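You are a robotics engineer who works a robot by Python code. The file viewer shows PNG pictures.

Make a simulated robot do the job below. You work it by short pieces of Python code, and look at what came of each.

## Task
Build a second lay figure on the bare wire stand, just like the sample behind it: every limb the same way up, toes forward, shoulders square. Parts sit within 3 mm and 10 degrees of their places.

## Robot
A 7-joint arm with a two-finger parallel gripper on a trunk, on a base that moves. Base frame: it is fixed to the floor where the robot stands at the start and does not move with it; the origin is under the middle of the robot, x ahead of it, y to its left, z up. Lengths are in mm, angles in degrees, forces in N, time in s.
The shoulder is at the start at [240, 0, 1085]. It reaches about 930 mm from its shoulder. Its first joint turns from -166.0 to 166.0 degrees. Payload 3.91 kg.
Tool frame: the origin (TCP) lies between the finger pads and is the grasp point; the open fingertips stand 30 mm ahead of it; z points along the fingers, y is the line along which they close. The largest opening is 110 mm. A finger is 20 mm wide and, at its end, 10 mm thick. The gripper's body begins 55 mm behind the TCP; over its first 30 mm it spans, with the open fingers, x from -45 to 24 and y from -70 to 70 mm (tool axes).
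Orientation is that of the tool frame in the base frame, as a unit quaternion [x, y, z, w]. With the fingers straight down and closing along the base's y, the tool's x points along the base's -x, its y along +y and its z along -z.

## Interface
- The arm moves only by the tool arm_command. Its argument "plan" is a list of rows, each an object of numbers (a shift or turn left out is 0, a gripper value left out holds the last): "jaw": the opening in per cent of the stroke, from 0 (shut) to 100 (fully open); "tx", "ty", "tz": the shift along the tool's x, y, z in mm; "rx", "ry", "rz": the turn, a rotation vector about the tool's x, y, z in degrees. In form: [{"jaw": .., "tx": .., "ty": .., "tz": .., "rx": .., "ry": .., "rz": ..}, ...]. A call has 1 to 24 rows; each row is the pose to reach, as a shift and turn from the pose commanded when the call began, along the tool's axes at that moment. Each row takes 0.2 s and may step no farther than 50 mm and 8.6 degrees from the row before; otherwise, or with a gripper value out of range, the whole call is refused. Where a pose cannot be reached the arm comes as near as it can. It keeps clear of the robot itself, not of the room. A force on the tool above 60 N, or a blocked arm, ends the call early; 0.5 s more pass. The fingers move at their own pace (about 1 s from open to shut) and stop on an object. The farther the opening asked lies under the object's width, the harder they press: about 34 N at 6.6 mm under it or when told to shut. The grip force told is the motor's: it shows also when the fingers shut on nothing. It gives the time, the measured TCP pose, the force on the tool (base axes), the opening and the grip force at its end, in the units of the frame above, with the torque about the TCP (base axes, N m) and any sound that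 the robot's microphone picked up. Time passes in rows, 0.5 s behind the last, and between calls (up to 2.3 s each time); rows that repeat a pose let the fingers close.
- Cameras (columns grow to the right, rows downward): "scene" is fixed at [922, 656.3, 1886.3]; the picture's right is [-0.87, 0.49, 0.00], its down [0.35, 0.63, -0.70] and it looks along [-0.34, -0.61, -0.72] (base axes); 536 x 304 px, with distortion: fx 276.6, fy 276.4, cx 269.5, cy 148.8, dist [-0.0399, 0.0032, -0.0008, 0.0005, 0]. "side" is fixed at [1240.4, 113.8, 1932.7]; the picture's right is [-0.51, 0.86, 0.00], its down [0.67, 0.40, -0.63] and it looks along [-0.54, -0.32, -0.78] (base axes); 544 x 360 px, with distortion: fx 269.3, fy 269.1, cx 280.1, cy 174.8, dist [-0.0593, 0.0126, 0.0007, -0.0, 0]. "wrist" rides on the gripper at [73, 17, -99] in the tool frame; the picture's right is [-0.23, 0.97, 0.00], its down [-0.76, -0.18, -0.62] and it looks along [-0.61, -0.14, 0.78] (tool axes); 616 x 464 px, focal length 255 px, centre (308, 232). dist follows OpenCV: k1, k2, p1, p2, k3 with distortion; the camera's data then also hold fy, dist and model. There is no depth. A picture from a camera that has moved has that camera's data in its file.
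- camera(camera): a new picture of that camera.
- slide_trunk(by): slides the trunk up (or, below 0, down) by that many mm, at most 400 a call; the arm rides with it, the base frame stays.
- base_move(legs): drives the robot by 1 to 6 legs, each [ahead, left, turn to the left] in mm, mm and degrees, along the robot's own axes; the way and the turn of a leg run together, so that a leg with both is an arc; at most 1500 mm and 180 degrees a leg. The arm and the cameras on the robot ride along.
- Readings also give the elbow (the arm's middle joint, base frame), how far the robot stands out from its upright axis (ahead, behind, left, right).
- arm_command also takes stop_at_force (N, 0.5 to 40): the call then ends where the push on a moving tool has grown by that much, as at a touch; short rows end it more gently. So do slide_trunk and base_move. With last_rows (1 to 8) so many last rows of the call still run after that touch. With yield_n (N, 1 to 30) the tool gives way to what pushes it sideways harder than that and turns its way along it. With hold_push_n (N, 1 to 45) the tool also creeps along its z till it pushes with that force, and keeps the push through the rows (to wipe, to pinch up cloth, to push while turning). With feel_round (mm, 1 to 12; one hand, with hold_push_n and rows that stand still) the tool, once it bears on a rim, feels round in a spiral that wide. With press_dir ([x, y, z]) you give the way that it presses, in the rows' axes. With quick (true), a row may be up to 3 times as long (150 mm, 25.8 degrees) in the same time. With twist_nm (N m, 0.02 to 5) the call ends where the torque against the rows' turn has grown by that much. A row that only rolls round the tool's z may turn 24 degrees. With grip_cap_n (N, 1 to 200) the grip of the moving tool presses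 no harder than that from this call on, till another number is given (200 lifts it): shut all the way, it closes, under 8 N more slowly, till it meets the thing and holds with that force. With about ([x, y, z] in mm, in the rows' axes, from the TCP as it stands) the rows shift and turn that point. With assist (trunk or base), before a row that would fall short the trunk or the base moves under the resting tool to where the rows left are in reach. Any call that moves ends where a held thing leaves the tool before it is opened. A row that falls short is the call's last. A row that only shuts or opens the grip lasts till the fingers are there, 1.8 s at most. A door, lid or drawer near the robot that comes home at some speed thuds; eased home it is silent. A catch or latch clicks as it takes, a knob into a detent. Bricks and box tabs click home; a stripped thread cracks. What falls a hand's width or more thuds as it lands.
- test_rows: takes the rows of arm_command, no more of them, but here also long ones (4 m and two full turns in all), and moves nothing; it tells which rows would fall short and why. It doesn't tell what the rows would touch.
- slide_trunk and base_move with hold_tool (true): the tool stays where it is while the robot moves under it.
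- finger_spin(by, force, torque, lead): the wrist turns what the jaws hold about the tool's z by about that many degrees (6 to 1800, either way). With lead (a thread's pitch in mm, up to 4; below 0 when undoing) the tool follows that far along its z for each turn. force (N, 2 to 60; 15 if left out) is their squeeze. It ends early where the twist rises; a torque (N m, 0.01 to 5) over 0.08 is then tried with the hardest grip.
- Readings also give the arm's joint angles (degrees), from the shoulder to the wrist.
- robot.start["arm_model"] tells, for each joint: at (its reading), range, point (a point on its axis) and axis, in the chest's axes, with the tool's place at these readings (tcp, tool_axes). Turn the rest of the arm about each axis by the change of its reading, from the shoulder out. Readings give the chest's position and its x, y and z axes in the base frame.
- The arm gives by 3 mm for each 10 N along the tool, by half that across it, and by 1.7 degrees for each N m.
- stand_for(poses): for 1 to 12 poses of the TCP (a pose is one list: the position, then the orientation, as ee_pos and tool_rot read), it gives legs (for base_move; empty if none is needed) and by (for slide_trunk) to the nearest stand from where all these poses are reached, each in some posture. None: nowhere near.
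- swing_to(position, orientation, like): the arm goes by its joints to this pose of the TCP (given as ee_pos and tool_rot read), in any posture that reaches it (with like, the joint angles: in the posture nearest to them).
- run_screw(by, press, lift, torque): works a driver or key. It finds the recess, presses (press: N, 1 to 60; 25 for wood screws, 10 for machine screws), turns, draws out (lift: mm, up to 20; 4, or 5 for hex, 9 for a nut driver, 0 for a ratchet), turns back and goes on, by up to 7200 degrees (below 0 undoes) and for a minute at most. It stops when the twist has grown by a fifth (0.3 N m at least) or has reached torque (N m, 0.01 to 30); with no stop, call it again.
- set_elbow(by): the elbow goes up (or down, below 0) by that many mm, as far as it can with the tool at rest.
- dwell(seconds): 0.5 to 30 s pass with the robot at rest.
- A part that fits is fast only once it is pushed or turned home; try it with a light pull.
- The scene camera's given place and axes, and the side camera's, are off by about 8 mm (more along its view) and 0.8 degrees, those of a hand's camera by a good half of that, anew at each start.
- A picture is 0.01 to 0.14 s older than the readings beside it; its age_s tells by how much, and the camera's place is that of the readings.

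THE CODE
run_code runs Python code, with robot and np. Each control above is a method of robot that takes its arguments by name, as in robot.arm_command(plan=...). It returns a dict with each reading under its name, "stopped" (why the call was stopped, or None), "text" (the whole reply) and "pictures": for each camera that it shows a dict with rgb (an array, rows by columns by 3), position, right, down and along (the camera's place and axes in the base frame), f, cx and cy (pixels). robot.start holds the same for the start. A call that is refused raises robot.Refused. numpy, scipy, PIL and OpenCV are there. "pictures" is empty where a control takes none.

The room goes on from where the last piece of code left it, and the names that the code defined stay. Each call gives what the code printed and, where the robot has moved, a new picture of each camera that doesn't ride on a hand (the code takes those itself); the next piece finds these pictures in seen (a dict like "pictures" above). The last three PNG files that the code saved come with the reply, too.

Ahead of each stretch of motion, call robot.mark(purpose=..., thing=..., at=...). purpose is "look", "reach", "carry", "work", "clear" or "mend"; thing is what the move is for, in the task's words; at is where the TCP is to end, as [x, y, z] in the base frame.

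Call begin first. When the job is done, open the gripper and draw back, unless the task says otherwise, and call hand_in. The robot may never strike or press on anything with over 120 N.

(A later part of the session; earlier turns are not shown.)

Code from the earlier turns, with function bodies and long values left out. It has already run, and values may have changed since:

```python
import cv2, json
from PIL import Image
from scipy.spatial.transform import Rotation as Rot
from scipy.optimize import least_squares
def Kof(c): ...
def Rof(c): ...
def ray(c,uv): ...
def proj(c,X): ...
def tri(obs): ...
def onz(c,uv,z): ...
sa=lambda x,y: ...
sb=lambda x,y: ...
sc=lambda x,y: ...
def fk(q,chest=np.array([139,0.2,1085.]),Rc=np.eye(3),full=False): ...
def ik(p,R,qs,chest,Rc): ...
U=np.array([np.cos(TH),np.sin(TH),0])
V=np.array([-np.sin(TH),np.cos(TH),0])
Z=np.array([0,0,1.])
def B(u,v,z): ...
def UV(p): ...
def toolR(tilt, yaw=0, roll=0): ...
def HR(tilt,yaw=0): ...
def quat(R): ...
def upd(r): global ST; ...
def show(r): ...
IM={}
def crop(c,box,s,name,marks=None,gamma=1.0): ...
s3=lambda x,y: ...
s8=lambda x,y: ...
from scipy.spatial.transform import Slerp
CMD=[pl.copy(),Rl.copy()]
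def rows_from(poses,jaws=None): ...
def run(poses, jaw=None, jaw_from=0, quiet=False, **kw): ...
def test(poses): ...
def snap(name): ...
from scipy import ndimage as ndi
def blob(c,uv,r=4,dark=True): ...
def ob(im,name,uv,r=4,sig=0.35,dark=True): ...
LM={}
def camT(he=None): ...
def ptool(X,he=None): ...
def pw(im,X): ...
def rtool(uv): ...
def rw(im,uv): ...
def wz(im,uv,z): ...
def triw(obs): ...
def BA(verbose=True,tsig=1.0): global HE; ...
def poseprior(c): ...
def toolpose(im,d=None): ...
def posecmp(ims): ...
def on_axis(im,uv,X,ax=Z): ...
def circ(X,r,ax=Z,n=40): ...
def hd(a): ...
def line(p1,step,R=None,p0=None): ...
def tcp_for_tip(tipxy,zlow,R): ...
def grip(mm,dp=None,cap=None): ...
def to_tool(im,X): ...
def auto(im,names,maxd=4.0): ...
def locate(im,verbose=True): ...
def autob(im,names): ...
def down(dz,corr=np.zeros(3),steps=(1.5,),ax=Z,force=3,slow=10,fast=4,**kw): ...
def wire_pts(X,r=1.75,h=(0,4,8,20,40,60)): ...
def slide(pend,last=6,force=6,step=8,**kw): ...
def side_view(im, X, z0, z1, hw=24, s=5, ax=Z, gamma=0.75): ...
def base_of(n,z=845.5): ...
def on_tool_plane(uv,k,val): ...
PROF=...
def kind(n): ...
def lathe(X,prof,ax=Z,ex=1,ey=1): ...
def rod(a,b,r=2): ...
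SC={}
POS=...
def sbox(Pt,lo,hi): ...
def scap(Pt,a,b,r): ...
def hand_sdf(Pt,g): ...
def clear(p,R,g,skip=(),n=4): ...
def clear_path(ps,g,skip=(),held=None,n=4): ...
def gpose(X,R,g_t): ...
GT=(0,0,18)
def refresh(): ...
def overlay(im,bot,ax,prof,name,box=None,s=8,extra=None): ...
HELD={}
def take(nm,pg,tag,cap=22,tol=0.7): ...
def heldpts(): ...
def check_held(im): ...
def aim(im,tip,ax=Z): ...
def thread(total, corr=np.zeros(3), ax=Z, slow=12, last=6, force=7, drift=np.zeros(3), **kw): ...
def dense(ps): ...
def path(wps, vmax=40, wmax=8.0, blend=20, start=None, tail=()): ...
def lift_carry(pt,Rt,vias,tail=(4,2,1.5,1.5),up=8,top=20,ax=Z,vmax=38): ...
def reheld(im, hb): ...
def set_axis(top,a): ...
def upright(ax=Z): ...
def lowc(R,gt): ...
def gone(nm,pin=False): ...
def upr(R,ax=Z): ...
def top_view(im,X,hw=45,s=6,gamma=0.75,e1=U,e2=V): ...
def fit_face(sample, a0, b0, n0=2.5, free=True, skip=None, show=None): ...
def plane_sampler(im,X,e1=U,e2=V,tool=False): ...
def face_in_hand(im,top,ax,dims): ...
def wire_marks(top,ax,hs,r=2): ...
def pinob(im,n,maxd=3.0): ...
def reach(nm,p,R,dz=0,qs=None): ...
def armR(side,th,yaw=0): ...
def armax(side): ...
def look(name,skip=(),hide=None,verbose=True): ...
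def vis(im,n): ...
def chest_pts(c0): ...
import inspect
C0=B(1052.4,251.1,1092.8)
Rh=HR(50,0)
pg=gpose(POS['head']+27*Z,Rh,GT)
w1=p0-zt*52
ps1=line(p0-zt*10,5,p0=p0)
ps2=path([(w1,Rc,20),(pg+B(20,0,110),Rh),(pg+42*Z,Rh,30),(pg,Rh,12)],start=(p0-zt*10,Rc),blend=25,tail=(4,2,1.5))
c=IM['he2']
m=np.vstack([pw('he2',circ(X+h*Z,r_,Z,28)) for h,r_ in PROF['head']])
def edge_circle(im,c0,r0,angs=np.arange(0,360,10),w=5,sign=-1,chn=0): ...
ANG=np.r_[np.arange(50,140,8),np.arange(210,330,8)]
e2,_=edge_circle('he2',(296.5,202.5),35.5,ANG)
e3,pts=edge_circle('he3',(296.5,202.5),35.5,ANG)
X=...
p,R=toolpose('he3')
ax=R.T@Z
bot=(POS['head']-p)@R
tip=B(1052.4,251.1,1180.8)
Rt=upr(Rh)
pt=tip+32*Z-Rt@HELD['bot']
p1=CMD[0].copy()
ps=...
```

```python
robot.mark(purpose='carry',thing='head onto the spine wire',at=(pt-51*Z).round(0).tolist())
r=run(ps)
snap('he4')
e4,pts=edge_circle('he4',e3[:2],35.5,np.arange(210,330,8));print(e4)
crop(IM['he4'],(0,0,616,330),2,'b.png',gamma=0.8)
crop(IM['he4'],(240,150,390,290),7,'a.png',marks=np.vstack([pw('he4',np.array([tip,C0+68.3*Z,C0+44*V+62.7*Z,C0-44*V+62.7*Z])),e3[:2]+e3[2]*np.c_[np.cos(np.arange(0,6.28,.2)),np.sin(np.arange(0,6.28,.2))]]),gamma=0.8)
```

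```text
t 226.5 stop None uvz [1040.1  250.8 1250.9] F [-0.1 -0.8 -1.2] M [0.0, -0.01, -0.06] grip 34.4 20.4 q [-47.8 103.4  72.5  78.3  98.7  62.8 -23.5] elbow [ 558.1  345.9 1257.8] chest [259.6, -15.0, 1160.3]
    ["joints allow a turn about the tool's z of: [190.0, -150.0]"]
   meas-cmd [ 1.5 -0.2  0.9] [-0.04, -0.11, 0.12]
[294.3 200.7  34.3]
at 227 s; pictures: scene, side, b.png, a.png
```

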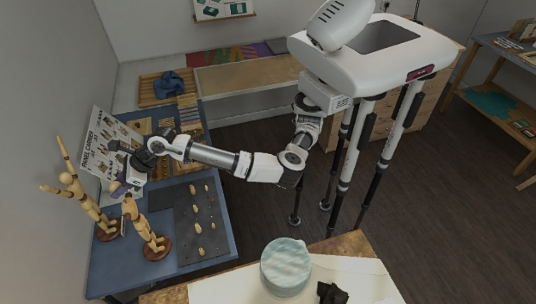

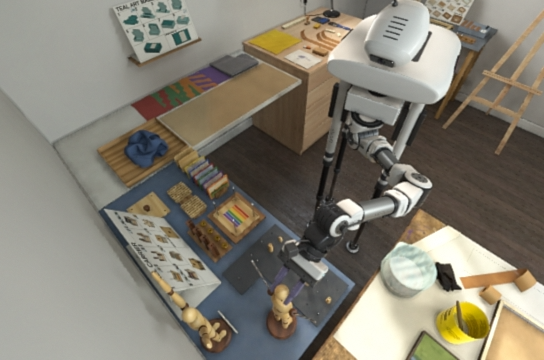

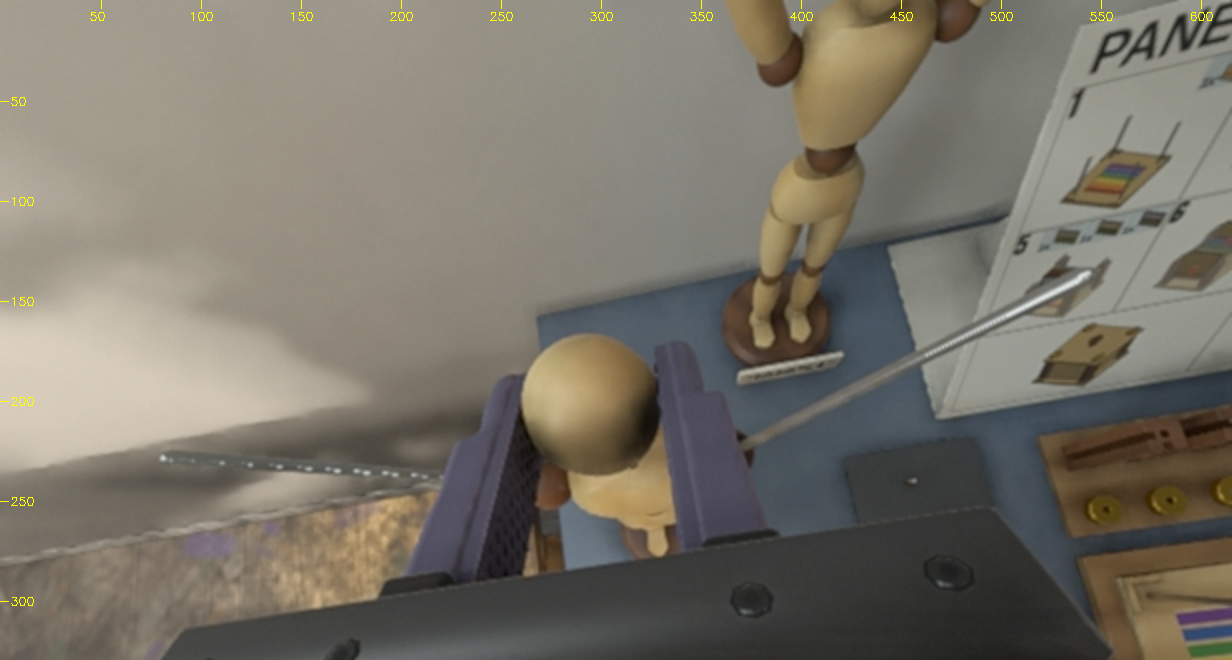

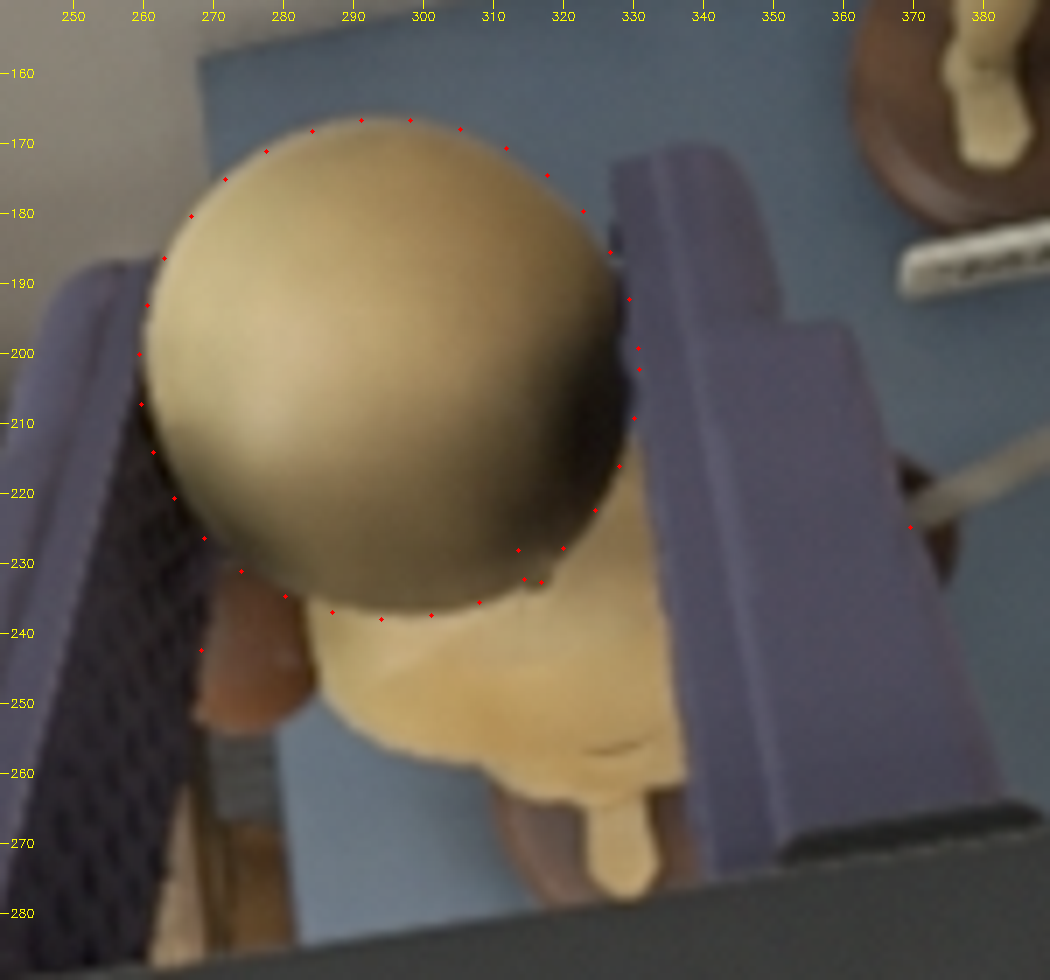

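```python
def multi(items,name='a.png',s=12,hw=20,gamma=0.8):
    tiles=[]
    for im,uv,mk in items:
        x0,y0=int(uv[0])-hw,int(uv[1])-hw
        crop(IM[im],(x0,y0,x0+2*hw,y0+2*hw),s,'_t.jpg',marks=mk,gamma=gamma) if False else None
        rgb=(255*(IM[im]['rgb']/255.)**gamma).astype(np.uint8)
        a=np.array(Image.fromarray(rgb).crop((x0,y0,x0+2*hw,y0+2*hw)).resize((2*hw*s,2*hw*s),Image.BICUBIC))
        for x in range((x0//5+1)*5,x0+2*hw,5):
            X=int((x-x0+.5)*s);cv2.line(a,(X,0),(X,6),(255,255,0),1);cv2.putText(a,str(x),(X-12,18),0,0.38,(255,255,0),1)
        for y in range((y0//5+1)*5,y0+2*hw,5):
            Y=int((y-y0+.5)*s);cv2.line(a,(0,Y),(6,Y),(255,255,0),1);cv2.putText(a,str(y),(8,Y+4),0,0.38,(255,255,0),1)
        if mk is not None:
            for m in np.atleast_2d(mk): cv2.circle(a,(int((m[0]-x0+.5)*s),int((m[1]-y0+.5)*s)),2,(255,0,0),-1)
        tiles.append(a)
    n=3 if len(tiles)>4 or len(tiles)==3 else min(2,len(tiles))
    while len(tiles)%n: tiles.append(np.zeros_like(tiles[0]))
    Image.fromarray(np.vstack([np.hstack(tiles[i:i+n]) for i in range(0,len(tiles),n)])).save(name)
p,R=look('he4')
TL=C0+103*V+172.5*Z;TR=C0-103*V+172.5*Z
print(pw('he4',TL),pw('he4',TR),pw('he4',C0+68.3*Z))
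multi([('he4',(82,228),pw('he4',TL)),('he4',(540,138),pw('he4',TR)),('he4',(316,231),pw('he4',circ(C0+68.3*Z,2.3,Z,12))),('he4',(567,252),pw('he4',np.array([LM['brass1'],LM['brass2']])))],s=13)
```

```text
he4 true-cmd [0.7, 0.49, 0.17] rot [0.04, 0.01, 0.02] {'brass1': 0.1, 'brass2': 0.2}
[ 83.1 230.7] [547.2 137.5] [317.  232.4]
at 227 s; pictures: a.png
```

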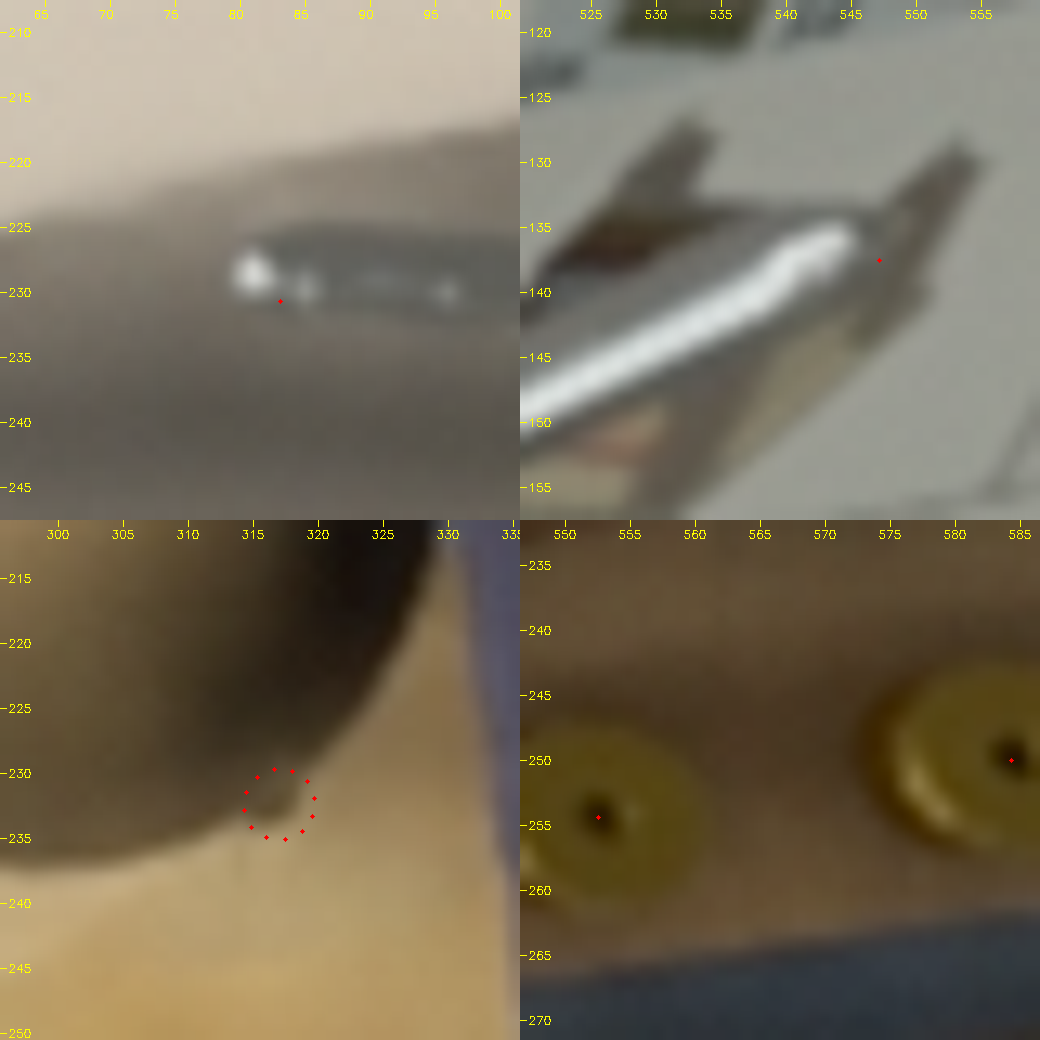

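```python
b=wz('he4',(316.0,231.2),C0[2]+68.3);tl=wz('he4',(80.5,228.3),TL[2]);tr=wz('he4',(546.5,135.8),TR[2])
print(UV(b),UV(tl),UV(tr),UV((tl+tr)/2))
tip2=np.r_[(0.6*b+0.4*(tl+tr)/2)[:2],tip[2]]
lat,al=aim('he4',tip2)
```

```text
[1053.5  251.8 1161.1] [1053.9  355.6 1265.3] [1053.1  148.1 1265.3] [1053.5  251.9 1265.3]
tip - bottom: lateral [0.44, 0.19, 0.0] along -32.2 axis [0.0, -0.1, 100.0]
at 227 s; pictures: none, as the robot has not moved
```

```python
def thread2(gap,depth,corr=np.zeros(3),ax=Z,slow=9,last=6,force=7,drift=np.zeros(3),pre=3,**kw):
    # gap: way to the tip; depth: way on the wire
    k=CMD[1].copy();p0=CMD[0].copy();total=gap+depth
    g=max(0,gap-pre);n0=int(np.ceil(g/6)) if g>0.5 else 0
    ds=list(g*np.arange(1,n0+1)/max(n0,1))
    ds+=list(g+np.arange(1.5,min(slow,total-g)+1e-6,1.5));d0=ds[-1]
    mid=total-last-d0
    if mid>1:
        n=int(min(24-len(ds)-int(np.ceil(last/1.5)),np.ceil(mid/5)));ds+=list(d0+mid*np.arange(1,n+1)/n)
    rem=total-ds[-1]
    if rem>0.1: n=int(np.ceil(rem/1.5-1e-6));ds+=list(ds[-1]+rem*np.arange(1,n+1)/n)
    f=lambda d:p0+corr-ax*d+drift*max(0,d-gap)/depth
    r=run([(f(d),k) for d in ds],stop_at_force=force,**kw)
    if r['stopped']:
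        d=(p0-np.array(r['ee_pos']))@ax;CMD[1]=k;CMD[0]=f(d);print('on the wire by',round(d-gap,1))
    print('bottom at',UV(CMD[0]+CMD[1]@HELD['bot']))
    return r
r=thread2(32.2,21.0,corr=0.85*lat,force=6)
look('he5')
crop(IM['he5'],(0,0,616,330),2,'b.png',gamma=0.8)
crop(IM['he5'],(200,140,420,290),5,'a.png',marks=np.vstack([pw('he5',np.array([C0+44*V+62.7*Z,C0-44*V+62.7*Z])),e3[:2]+e3[2]*np.c_[np.cos(np.arange(0,6.28,.2)),np.sin(np.arange(0,6.28,.2))]]),gamma=0.8)
```

```text
t 230.5 stop None uvz [1040.2  252.2 1198.4] F [-0.2 -0.6  2.6] M [-0.03, -0.01, 0.03] grip 34.4 20.4 q [-49.6  99.6  75.7  83.  102.8  59.2 -26.6] elbow [ 550.6  355.7 1229.2] chest [259.4, -15.0, 1160.4]
    ["joints allow a turn about the tool's z of: [200.0, -150.0]"]
   meas-cmd [1.2 0.9 1.6] [-0.04, -0.11, 0.12]
bottom at [1052.8  251.3 1159.6]
he5 true-cmd [0.98, 1.13, 1.02] rot [0.0, -0.02, 0.05] {'brass1': 0.1}
at 231 s; pictures: scene, side, b.png, a.png
```

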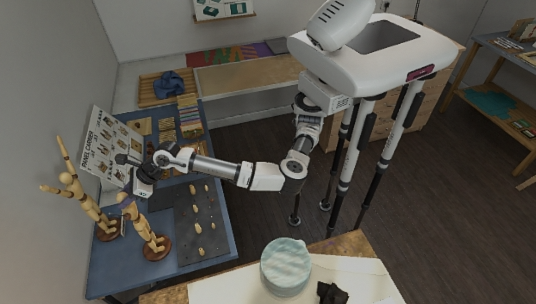

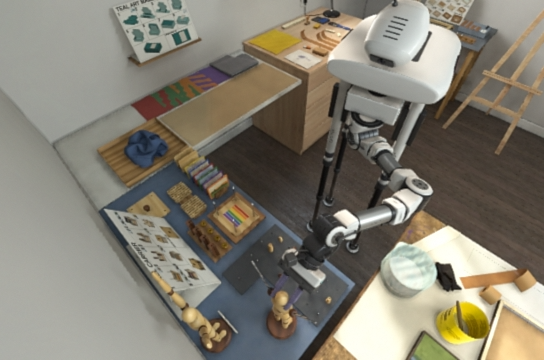

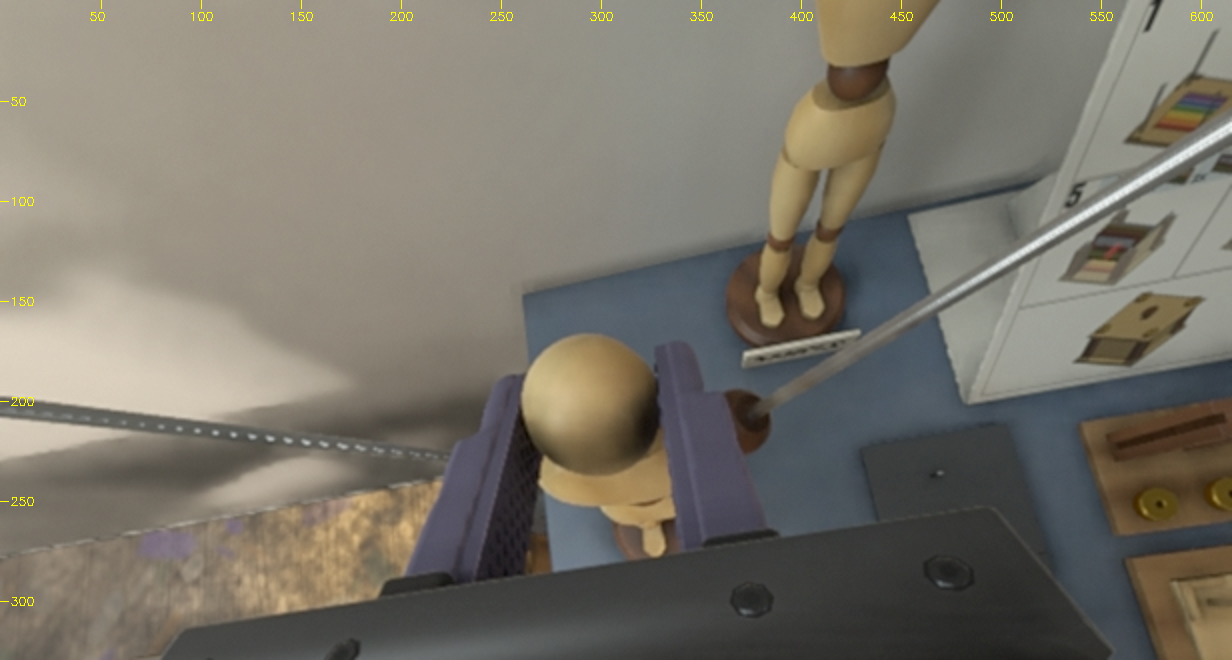

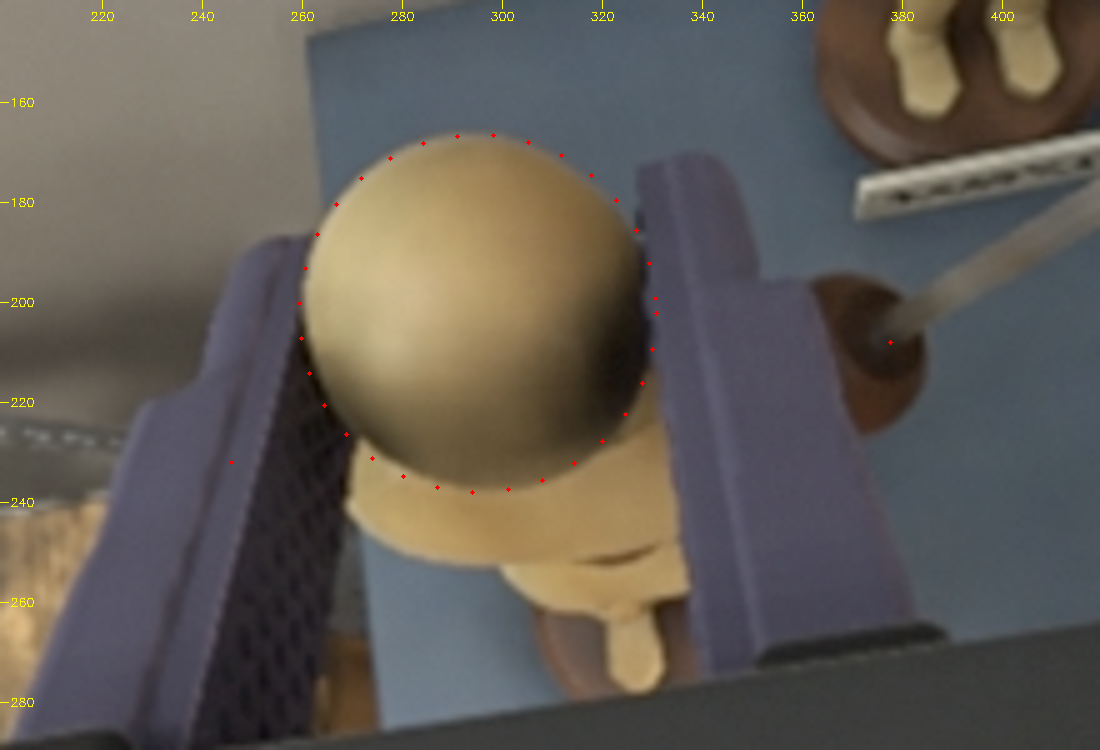

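```python
C0=B(1053.3,251.8,1092.8)
SC['chestF']=chest_pts(C0);SC['headF']=lathe(C0+68.3*Z,[(0,7),(8,12),(18,17),(30,18.5),(40,16),(47,10),(50,1)]);SC.pop('spine',None)
# sample shoulders from ch4 and he4
sL,e=triw([('ch4',(318,60)),('he4',(389,31))]);print(UV(sL),e)
sR,e=triw([('ch4',(398,38)),('he4',(478,7))]);print(UV(sR),e)
S0=B(1245,110,1092.8)
def root(side,c0=None): return (C0 if c0 is None else c0)+side*44*V+62.7*Z
def tipof(side): return root(side)+124.7*armax(side)
for side in (-1,1):
  for th in (50,55,58):
    R=armR(side,th);p=gpose(tipof(side)+(22+20)*armax(side),R,GT)
    print(side,th,[ptool((root(s_,S0)+h*armax(s_)-p)@R).round(0).tolist() for s_ in (1,-1) for h in (60,110,145)],'tip',ptool((tipof(side)-p)@R).round(0))
    q=reach('  ',p,R,75)
```

```text
[1245.2  150.3 1143.5] [0.82, 0.82]
[1241.5   69.2 1146.7] [1.02, 1.02]
-1 50 [[291.0, 68.0], [246.0, 57.0], [209.0, 47.0], [430.0, -43.0], [456.0, -147.0], [488.0, -271.0]] tip [310. 222.]
   75 [-34. 118.  81.  81. 112.  75. -29.] err 0.0 elbow [ 596.7  264.4 1338.2] d 592
-1 55 [[296.0, 87.0], [253.0, 76.0], [218.0, 67.0], [425.0, -15.0], [446.0, -105.0], [469.0, -207.0]] tip [310. 227.]
   75 [-37. 117.  80.  86. 115.  71. -31.] err 0.0 elbow [ 587.4  278.9 1333.5] d 575
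-1 58 [[298.0, 98.0], [256.0, 86.0], [223.0, 77.0], [423.0, 0.0], [441.0, -84.0], [460.0, -175.0]] tip [311. 230.]
   75 [-38. 116.  80.  88. 118.  68. -33.] err 0.0 elbow [ 582.4  287.1 1329.5] d 566
1 50 [[398.0, 84.0], [407.0, 50.0], [415.0, 18.0], [478.0, 97.0], [521.0, 75.0], [555.0, 57.0]] tip [310. 222.]
   75 [-40. 101.  53.  38.  82.  75.  -2.] err 0.0 elbow [ 590.5  319.4 1254.1] d 703
1 55 [[399.0, 103.0], [406.0, 71.0], [413.0, 41.0], [477.0, 116.0], [517.0, 95.0], [551.0, 78.0]] tip [310. 227.]
   75 [-44.  98.  53.  48.  83.  69.  -6.] err 0.0 elbow [ 572.4  340.9 1233.5] d 685
1 58 [[399.0, 114.0], [406.0, 82.0], [412.0, 53.0], [477.0, 127.0], [516.0, 107.0], [548.0, 91.0]] tip [311. 230.]
   75 [-46.  96.  54.  53.  84.  65.  -9.] err 0.0 elbow [ 563.   350.4 1223.1] d 675
at 231 s; pictures: none, as the robot has not moved
```

```python
TH=52
def leave_to(pg,Rg,back=48,dp=np.zeros(3),over=B(15,0,120),via=(),fall=45,tail=(4,2,1.5)):
    p0=CMD[0]+dp;R0=CMD[1].copy();zt=R0[:,2]
    ps1=line(p0-zt*10,5,p0=p0)
    ps2=path([(p0-zt*back,R0,20)]+list(via)+[(pg+over,Rg),(pg+fall*Z,Rg,32),(pg,Rg,14)],start=(p0-zt*10,R0),blend=25,tail=tail,vmax=42)
    return ps1+ps2[:2],ps2[2:]
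def dens(ps,n=3):
    out=[]
    for (a,Ra),(b,Rb) in zip(ps,ps[1:]):
        sl=Slerp([0,1],Rot.from_matrix([Ra,Rb]))
        out+=[(a+(b-a)*k/n,sl(k/n).as_matrix()) for k in range(n)]
    return out+[ps[-1]]
Rg=HR(TH,0);nm='upperB';pg=gpose(POS[nm]+20*Z,Rg,GT)
A_,B_=leave_to(pg,Rg,dp=1*Z)
print(len(A_),len(B_),[UV(p).round(0).tolist() for p,R in A_+B_])
print(clear_path(dens([(CMD[0],CMD[1])]+A_+B_[:2]),47));print(clear_path(dens(B_[1:]),36,skip=('mat',)));test(A_+B_)
```

```text
4 23 [[1035.0, 251.0, 1201.0], [1031.0, 251.0, 1204.0], [1023.0, 251.0, 1211.0], [1008.0, 251.0, 1221.0], [998.0, 250.0, 1216.0], [991.0, 247.0, 1202.0], [984.0, 245.0, 1185.0], [977.0, 243.0, 1169.0], [970.0, 240.0, 1152.0], [962.0, 238.0, 1136.0], [955.0, 236.0, 1120.0], [948.0, 233.0, 1103.0], [941.0, 231.0, 1087.0], [934.0, 229.0, 1070.0], [927.0, 226.0, 1054.0], [920.0, 224.0, 1037.0], [913.0, 222.0, 1021.0], [907.0, 220.0, 1004.0], [900.0, 218.0, 980.0], [893.0, 218.0, 949.0], [889.0, 218.0, 921.0], [888.0, 218.0, 906.0], [888.0, 218.0, 892.0], [888.0, 218.0, 884.0], [888.0, 218.0, 880.0], [888.0, 218.0, 878.0], [888.0, 218.0, 877.0]]
[(4.5, 'headF', 'finger', 0), (12.1, 'chestF', 'finger', 0), (80.4, 'waistF', 'finger', 0), (104.0, 'pelvisF', 'finger', 0)]
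[(7.3, 'upperB', 'finger', 52), (10.4, 'foreA', 'body', 62), (15.1, 'headF', 'finger', 0), (20.2, 'handB', 'finger', 63)]
every row is in reach
at 231 s; pictures: scene, side
```

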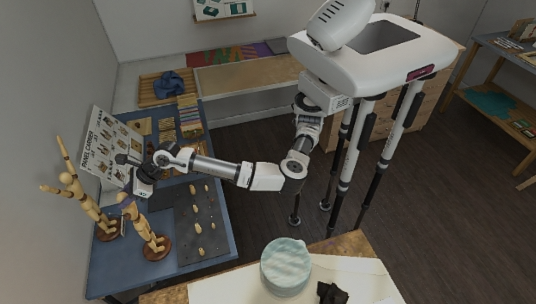

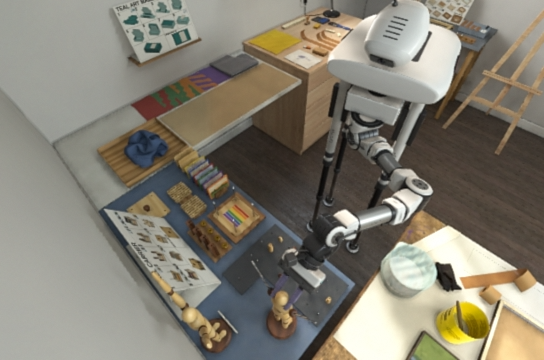

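```python
print(U,np.degrees(np.arctan2(U[1],U[0])))
gl=set()
for k,v in list(globals().items()):
    if inspect.isfunction(v) and v.__globals__ is globals():
        def co(c):
            s=set(c.co_names)
            for x in c.co_consts:
                if hasattr(x,'co_names'): s|=co(x)
            return s
        gl|={n for n in co(v.__code__) if n in globals() and not callable(globals()[n]) and not inspect.ismodule(globals()[n])}
print(sorted(gl))
```

```text
[ 1.  -0.2  0. ] -12.3
['AP', 'ARM', 'AX', 'C0', 'CHE', 'CMD', 'DP', 'HE', 'HELD', 'HE_R0', 'HE_p0', 'IM', 'LM', 'OBS', 'ONMAT', 'PINS', 'POS', 'PP0', 'PROF', 'QR', 'R0', 'SC', 'SP', 'SR', 'ST', 'T0', 'TH', 'TIPS', 'TOBS', 'U', 'V', 'Z', 'ch', 'q0', 'qn', 'r_', 'robot', 'x']
at 231 s; pictures: none, as the robot has not moved
```

```python
TH=np.arctan2(U[1],U[0])
for k,v in list(globals().items()):
    if inspect.isfunction(v) and v.__globals__ is globals():
        u=co(v.__code__)&{'C0','R0','T0','x','r_','ch','qn','AX','AP'}
        if u: print(k,u)
print(np.abs(HR(50,0)-Rh).max())
LEAN=52
Rg=HR(LEAN,0);nm='upperB';pg=gpose(POS[nm]+20*Z,Rg,GT)
A_,B_=leave_to(pg,Rg,dp=1*Z)
print(len(A_),len(B_),[UV(p).round(0).tolist() for p,R in A_+B_])
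print(clear_path(dens([(CMD[0],CMD[1])]+A_+B_[:2]),47));print(clear_path(dens(B_[1:]),36,skip=('mat',)));test(A_+B_)
```

```text
fk {'AP', 'R0', 'T0', 'AX'}
ik {'x', 'r_'}
path {'r_'}
rtool {'r_'}
BA {'x', 'r_'}
locate {'x', 'r_'}
base_of {'r_'}
take {'r_'}
fit_face {'x', 'r_'}
reach {'qn', 'ch'}
root {'C0'}
edge_circle {'x'}
0.0
4 16 [[1035.0, 251.0, 1201.0], [1031.0, 251.0, 1204.0], [1023.0, 251.0, 1211.0], [1009.0, 251.0, 1220.0], [993.0, 250.0, 1210.0], [975.0, 247.0, 1176.0], [957.0, 244.0, 1141.0], [940.0, 241.0, 1107.0], [922.0, 238.0, 1072.0], [904.0, 235.0, 1037.0], [887.0, 232.0, 1002.0], [878.0, 231.0, 972.0], [873.0, 231.0, 943.0], [869.0, 231.0, 919.0], [868.0, 231.0, 905.0], [868.0, 231.0, 892.0], [868.0, 231.0, 884.0], [868.0, 231.0, 880.0], [868.0, 231.0, 878.0], [868.0, 231.0, 877.0]]
[(4.5, 'headF', 'finger', 0), (12.1, 'chestF', 'finger', 0), (80.4, 'waistF', 'finger', 0), (97.4, 'pelvisF', 'finger', 18)]
[(7.3, 'upperB', 'finger', 31), (16.6, 'handB', 'body', 42), (19.5, 'pin_head', 'finger', 36), (20.2, 'pin6', 'finger', 34)]
every row is in reach
at 231 s; pictures: scene, side
```

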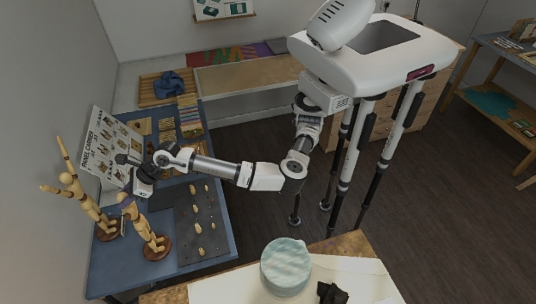

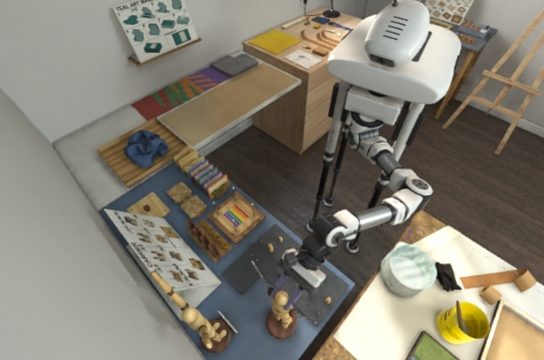

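```python
robot.mark(purpose='clear',thing='head',at=A_[-1][0].round(0).tolist())
grip(47,dp=1*Z)
r=run(A_,quiet=True)
robot.mark(purpose='reach',thing='left upper arm',at=pg.round(0).tolist())
r=run(B_,jaw=36,jaw_from=2)
assert not r['stopped']
take(nm,pg,'uB')
crop(IM['uB2'],(0,0,616,330),2,'b.png',gamma=0.8)
```

```text
t 231.4 stop None uvz [1040.   252.2 1198.2] F [ 0.5 -0.3 -0.2] M [-0.02, -0.04, 0.02] grip 47.4 0.1 q [-49.7  99.6  75.7  83.1 102.8  59.2 -26.6] elbow [ 549.4  357.1 1226.1] chest [259.6, -15.0, 1160.3]
    ["joints allow a turn about the tool's z of: [200.0, -150.0]"]
t 236.1 stop None uvz [870.2 232.5 876.4] F [-0.6 -0.7 -0.2] M [-0.02, 0.03, 0.02] grip 36.5 0.0 q [-77.9  70.2 104.2 119.6 149.5  46.7 -47.4] elbow [ 386.9  395.4 1031.9] chest [260.4, -15.5, 1158.9]
    ["joints allow a turn about the tool's z of: [260.0, -180.0]"]
   meas-cmd [ 1.9  1.2 -0.2] [-0.02, -0.04, 0.02]
uB2 true-cmd [0.71, 0.68, 0.07] rot [-0.04, 0.03, 0.02] {'elbowB': 0.1, 'foreA': 0.1, 'upperB': 0.1, 'foreB': 0.1, 'pin_sB': 0.3, 'pin_tB': 0.2}
err [-0.6 -0.7 -0.1] across 0.74
t 237.5 stop None uvz [869.1 230.  876.6] F [ 0.1  0.1 -0.5] M [-0.02, 0.01, 0.02] grip 20.5 19.6 q [-77.9  70.1 104.2 119.7 149.6  46.9 -47.5] elbow [ 386.9  395.4 1031.9] chest [260.4, -15.5, 1158.9]
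    ["joints allow a turn about the tool's z of: [260.0, -180.0]"]
uB3 true-cmd [0.26, 0.51, -0.5] rot [-0.03, 0.06, 0.04] {'elbowB': 0.0, 'foreA': 0.0, 'foreB': 0.1, 'pin_sB': 0.4, 'pin_tB': 0.3}
top before [27.43, -0.14, -3.67] after [27.39, -0.01, -3.72] bottom [-15.13, -0.05, 29.56]
at 238 s; pictures: scene, side, a.png, b.png
```

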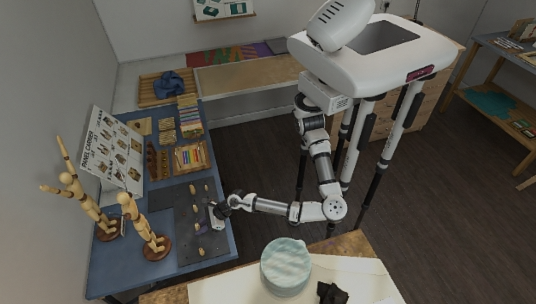

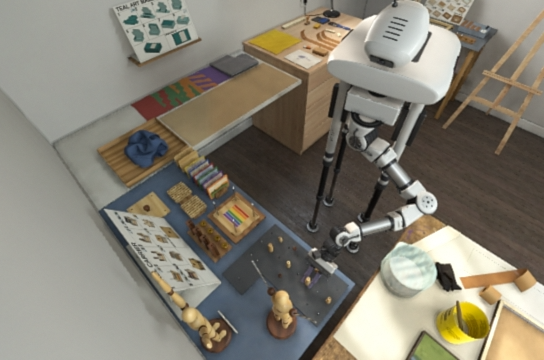

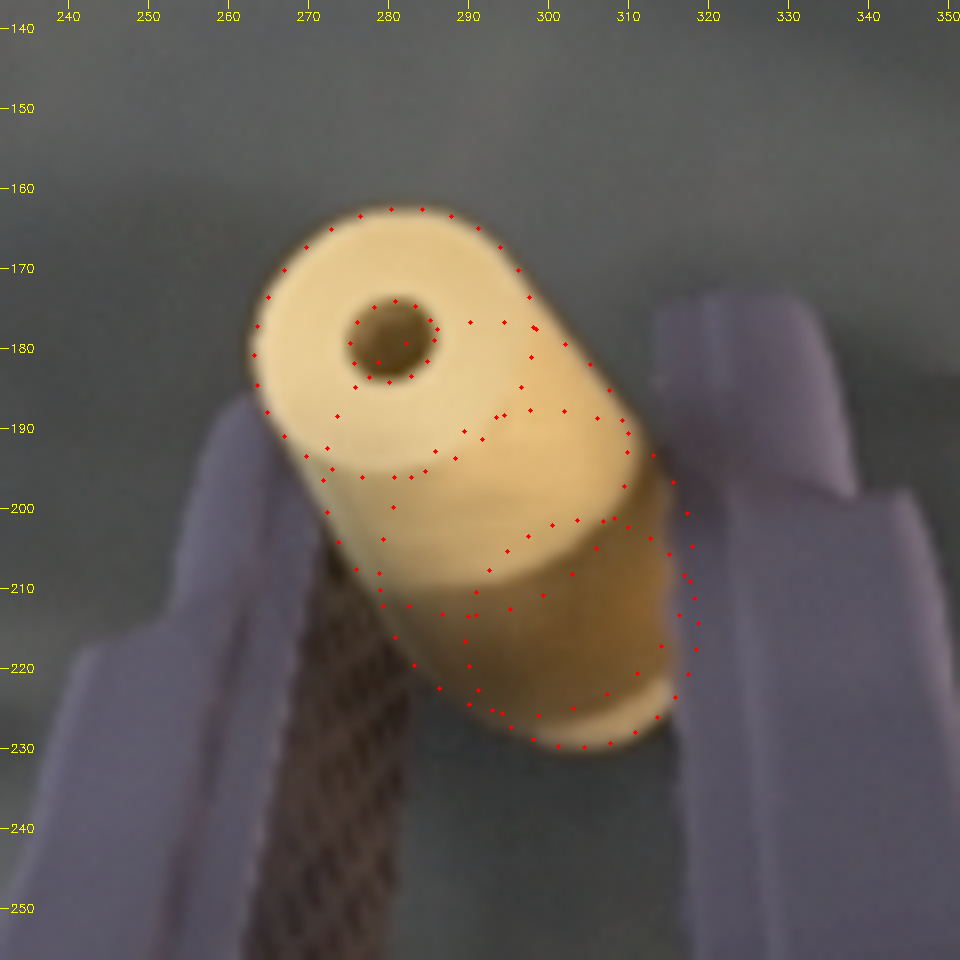

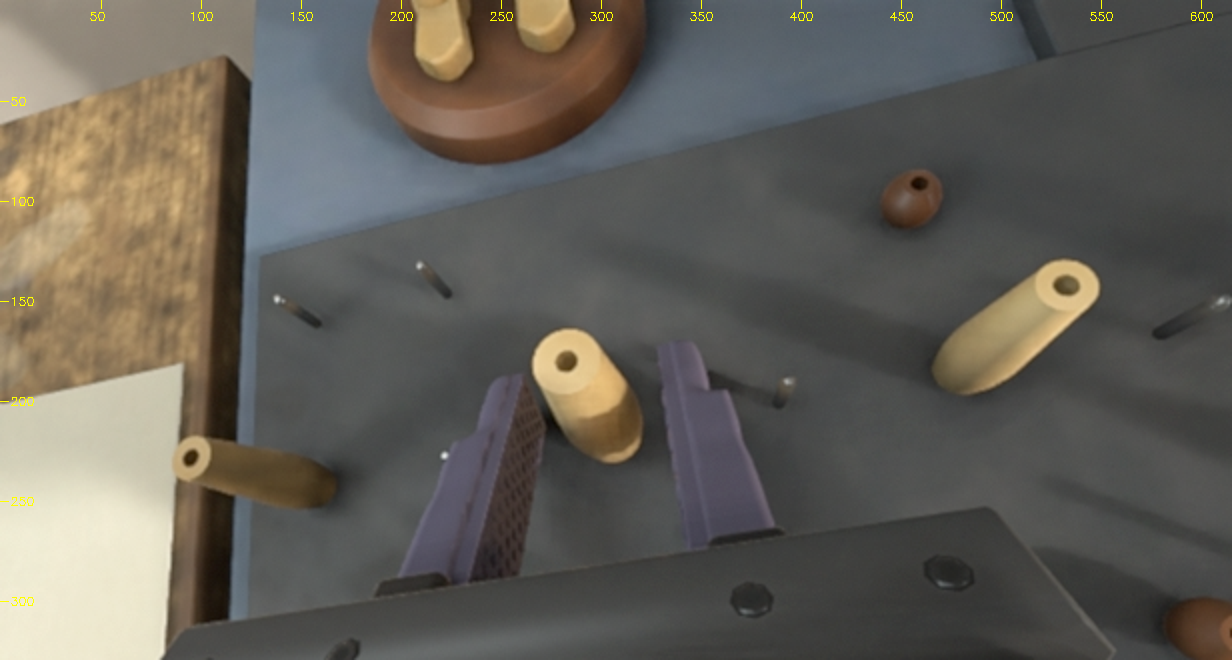

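```python
gone(nm,True)
def carry_plan(side,gap,tipx=None,front=B(-75,-8,0),Rt=None,lift=26):
    ax=armax(side);tp=tipof(side) if tipx is None else tipx
    if Rt is None: Rt=upr(armR(side,LEAN),ax)
    pt=tp+gap*ax-Rt@HELD['bot'];p1=CMD[0].copy();R1=CMD[1].copy()
    hi=max(0,20-gap)
    ps=line(p1+8*Z,4)+path([(p1+lift*Z,R1,14),(p1+B(0,0,85),R1,32),(pt+front+(hi+2)*ax,Rt),(pt+B(-10,0,0)+(hi+8)*ax,Rt,28),(pt,Rt,12)],start=(p1+8*Z,R1),vmax=42,blend=25,tail=(2,1.5))
    print(len(ps),clear_path(dens(ps),22,held=heldpts(),skip=('pin_'+HELD['nm'],'mat'),n=4));test(ps)
    return ps,pt,Rt,ax
side=1
ps,pt,Rt,ax=carry_plan(side,42)
print([UV(p).round(0).tolist() for p,R in ps])
print(ptool((tipof(1)-pt)@Rt),ptool((tipof(-1)-pt)@Rt),ptool((root(1)-pt)@Rt),ptool((LM['brass1']-pt)@Rt))
```

```text
21 [(19.1, 'handB', 'body', 0), (25.8, 'pin_head', 'finger', 0), (27.9, 'pin6', 'finger', 0), (40.4, 'pin3', 'body', 0)]
every row is in reach
[[868.0, 231.0, 881.0], [868.0, 231.0, 885.0], [868.0, 231.0, 892.0], [868.0, 231.0, 913.0], [868.0, 231.0, 942.0], [872.0, 237.0, 976.0], [882.0, 252.0, 1014.0], [892.0, 267.0, 1052.0], [901.0, 283.0, 1089.0], [911.0, 298.0, 1127.0], [921.0, 313.0, 1164.0], [931.0, 328.0, 1202.0], [941.0, 344.0, 1239.0], [950.0, 359.0, 1277.0], [960.0, 374.0, 1314.0], [980.0, 383.0, 1332.0], [1007.0, 388.0, 1335.0], [1030.0, 391.0, 1335.0], [1037.0, 389.0, 1331.0], [1038.0, 389.0, 1330.0], [1039.0, 388.0, 1329.0]]
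[313.8 230.5] [497.2 220.4] [327.9 252.3] [425.9 278.9]
at 238 s; pictures: scene, side
```

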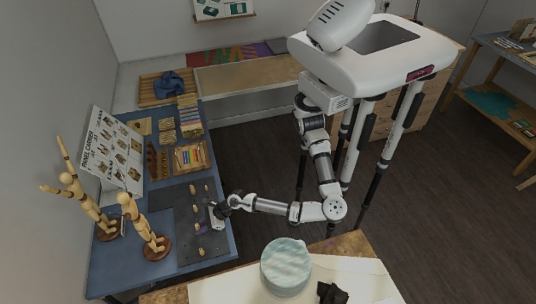

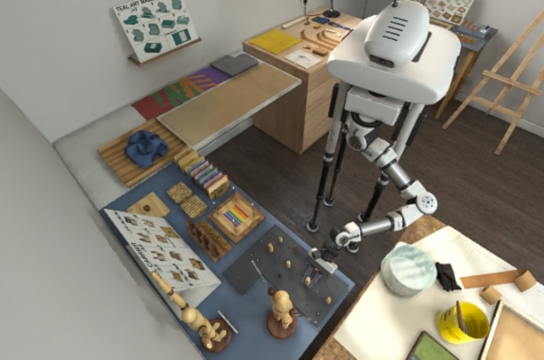

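```python
def carry_front(side,off=42,hi=12,tipx=None,Rt=None,lift=26):
    ax=armax(side);tp=tipof(side) if tipx is None else tipx
    if Rt is None: Rt=upr(armR(side,LEAN),ax)
    pt=tp+hi*ax-off*U-Rt@HELD['bot'];p1=CMD[0].copy();R1=CMD[1].copy()
    ps=line(p1+8*Z,4)+path([(p1+lift*Z,R1,14),(p1+B(0,0,85),R1,32),(pt+B(-40,-6,-8),Rt),(pt,Rt,18)],start=(p1+8*Z,R1),vmax=42,blend=25,tail=(3,2))
    print(len(ps),clear_path(dens(ps),22,held=heldpts(),skip=('pin_'+HELD['nm'],'mat'),n=4),'tip px',ptool((tp-pt)@Rt));test(ps)
    return ps,pt,Rt,ax
ps,pt,Rt,ax=carry_front(1)
robot.mark(purpose='carry',thing='left upper arm onto its wire',at=(root(1)-Rt@HELD['bot']).round(0).tolist())
r=run(ps)
look('uB4');check_held('uB4')
crop(IM['uB4'],(0,0,616,330),2,'b.png',gamma=0.8,marks=pw('uB4',np.array([tipof(1),tipof(-1),root(1),root(-1)])))
multi([('uB4',pw('uB4',X),pw('uB4',X)) for X in (tipof(1),tipof(-1))],s=13)
```

```text
19 [(19.1, 'handB', 'body', 0), (25.8, 'pin_head', 'finger', 0), (27.9, 'pin6', 'finger', 0), (33.6, 'chestF', 'held', 54)] tip px [299. 163.]
every row is in reach
t 241.7 stop None uvz [ 998.4  372.8 1301.8] F [-0.4 -0.2  0. ] M [0.01, 0.02, -0.01] grip 20.5 19.7 q [-53.9 100.5  62.6  59.6  71.4  66.2  -9.7] elbow [ 526.3  366.6 1239.9] chest [259.6, -15.2, 1160.5]
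    ["joints allow a turn about the tool's z of: [180.0, -170.0]"]
   meas-cmd [ 1.  -1.3 -1. ] [0.04, -0.24, -0.05]
no landmarks
held bore moved px [-0.1, -0.17]
at 242 s; pictures: scene, side, b.png, a.png
```

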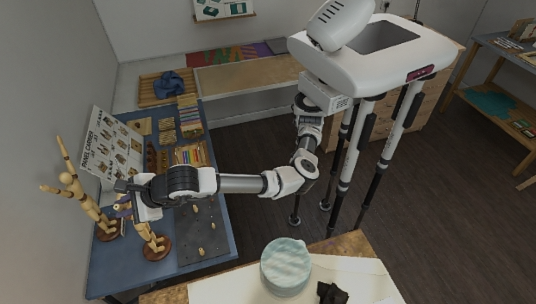

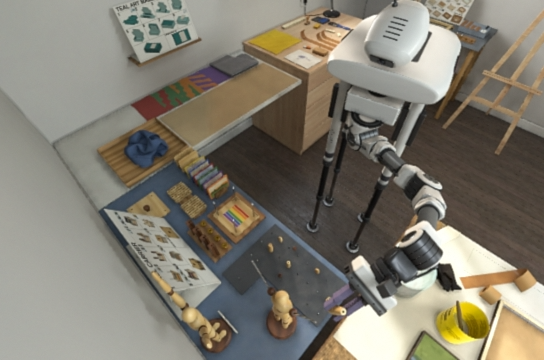

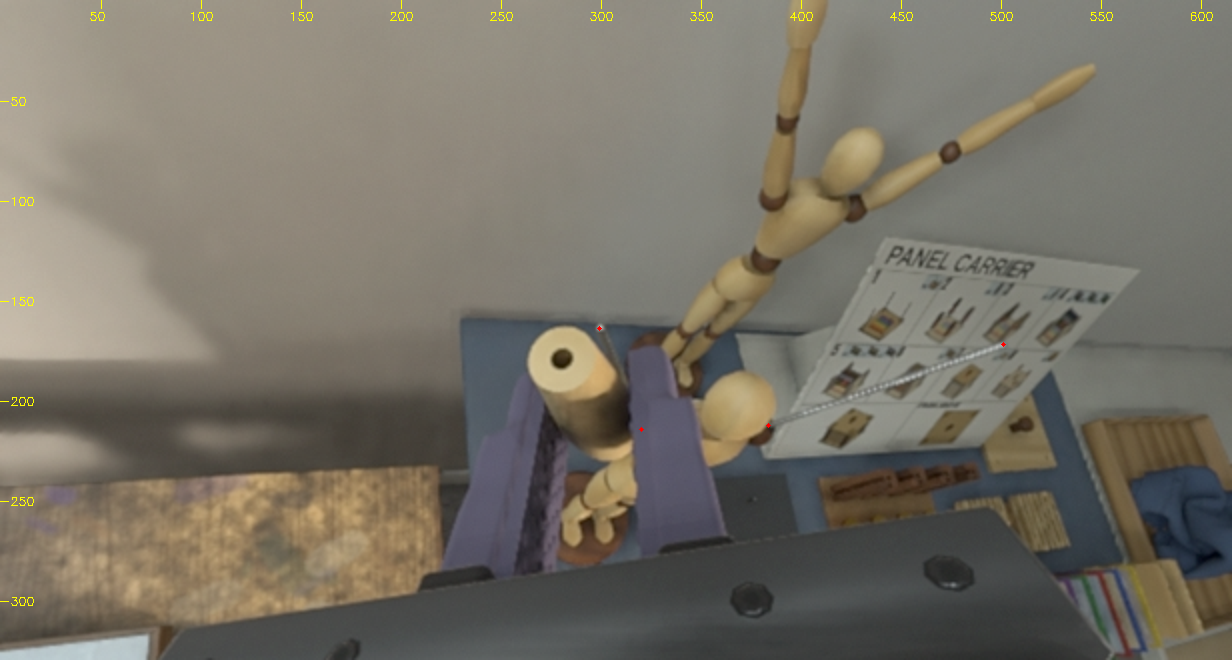

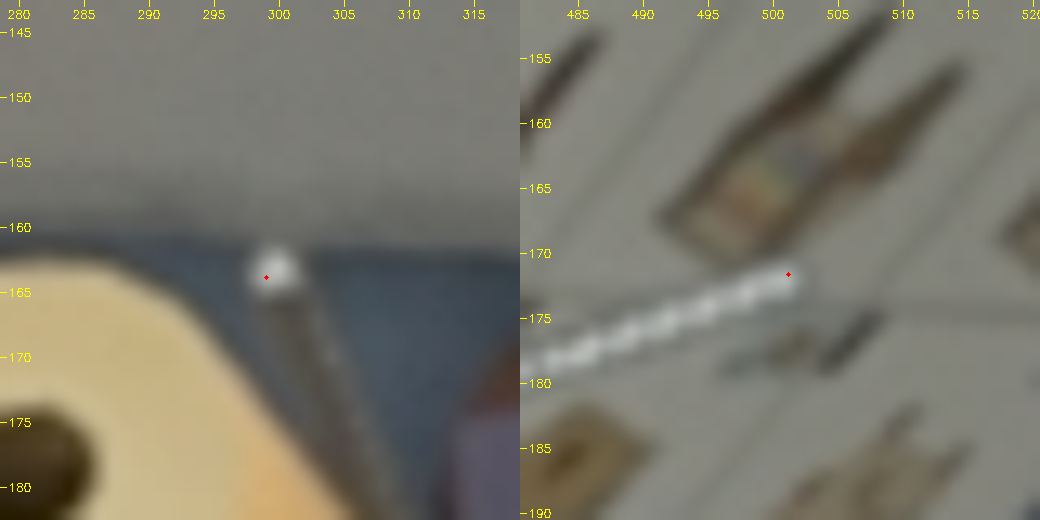

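```python
def front_view(im,X,hw=135,z0=-20,z1=240,s=4,e1=None,gamma=0.8):
    e1=-V if e1 is None else e1
    hh,ww=np.mgrid[z1:z0:-1/s,-hw:hw:1/s]
    Pn=X+hh[...,None]*Z+ww[...,None]*e1
    uv=pw(im,Pn.reshape(-1,3)).reshape(hh.shape+(2,)).astype(np.float32)
    out=cv2.remap(IM[im]['rgb'],uv[...,0],uv[...,1],cv2.INTER_CUBIC)
    out=(255*(out/255.)**gamma).astype(np.uint8).copy()
    for h in range(int(np.ceil(z0/20))*20,int(z1),20):
        y=int((z1-h)*s);cv2.line(out,(0,y),(8,y),(255,255,0),1);cv2.putText(out,str(int(h+X[2])),(10,y+4),0,0.35,(255,255,0),1)
    return out
Image.fromarray(front_view('uB4',B(1243.5,110,1092.8))).save('a.png')
crop(IM['uB4'],(360,0,570,130),6,'b.png',gamma=0.8)
print(UV(triw([('uB4',(386,99)),('he4',(389,31)),('ch4',(318,60))])[0]),UV(triw([('uB4',(426,104)),('he4',(478,7)),('ch4',(398,38))])[0]))
```

```text
[1241.1  150.9 1147.4] [1244.    68.2 1145.5]
at 242 s; pictures: a.png, b.png
```

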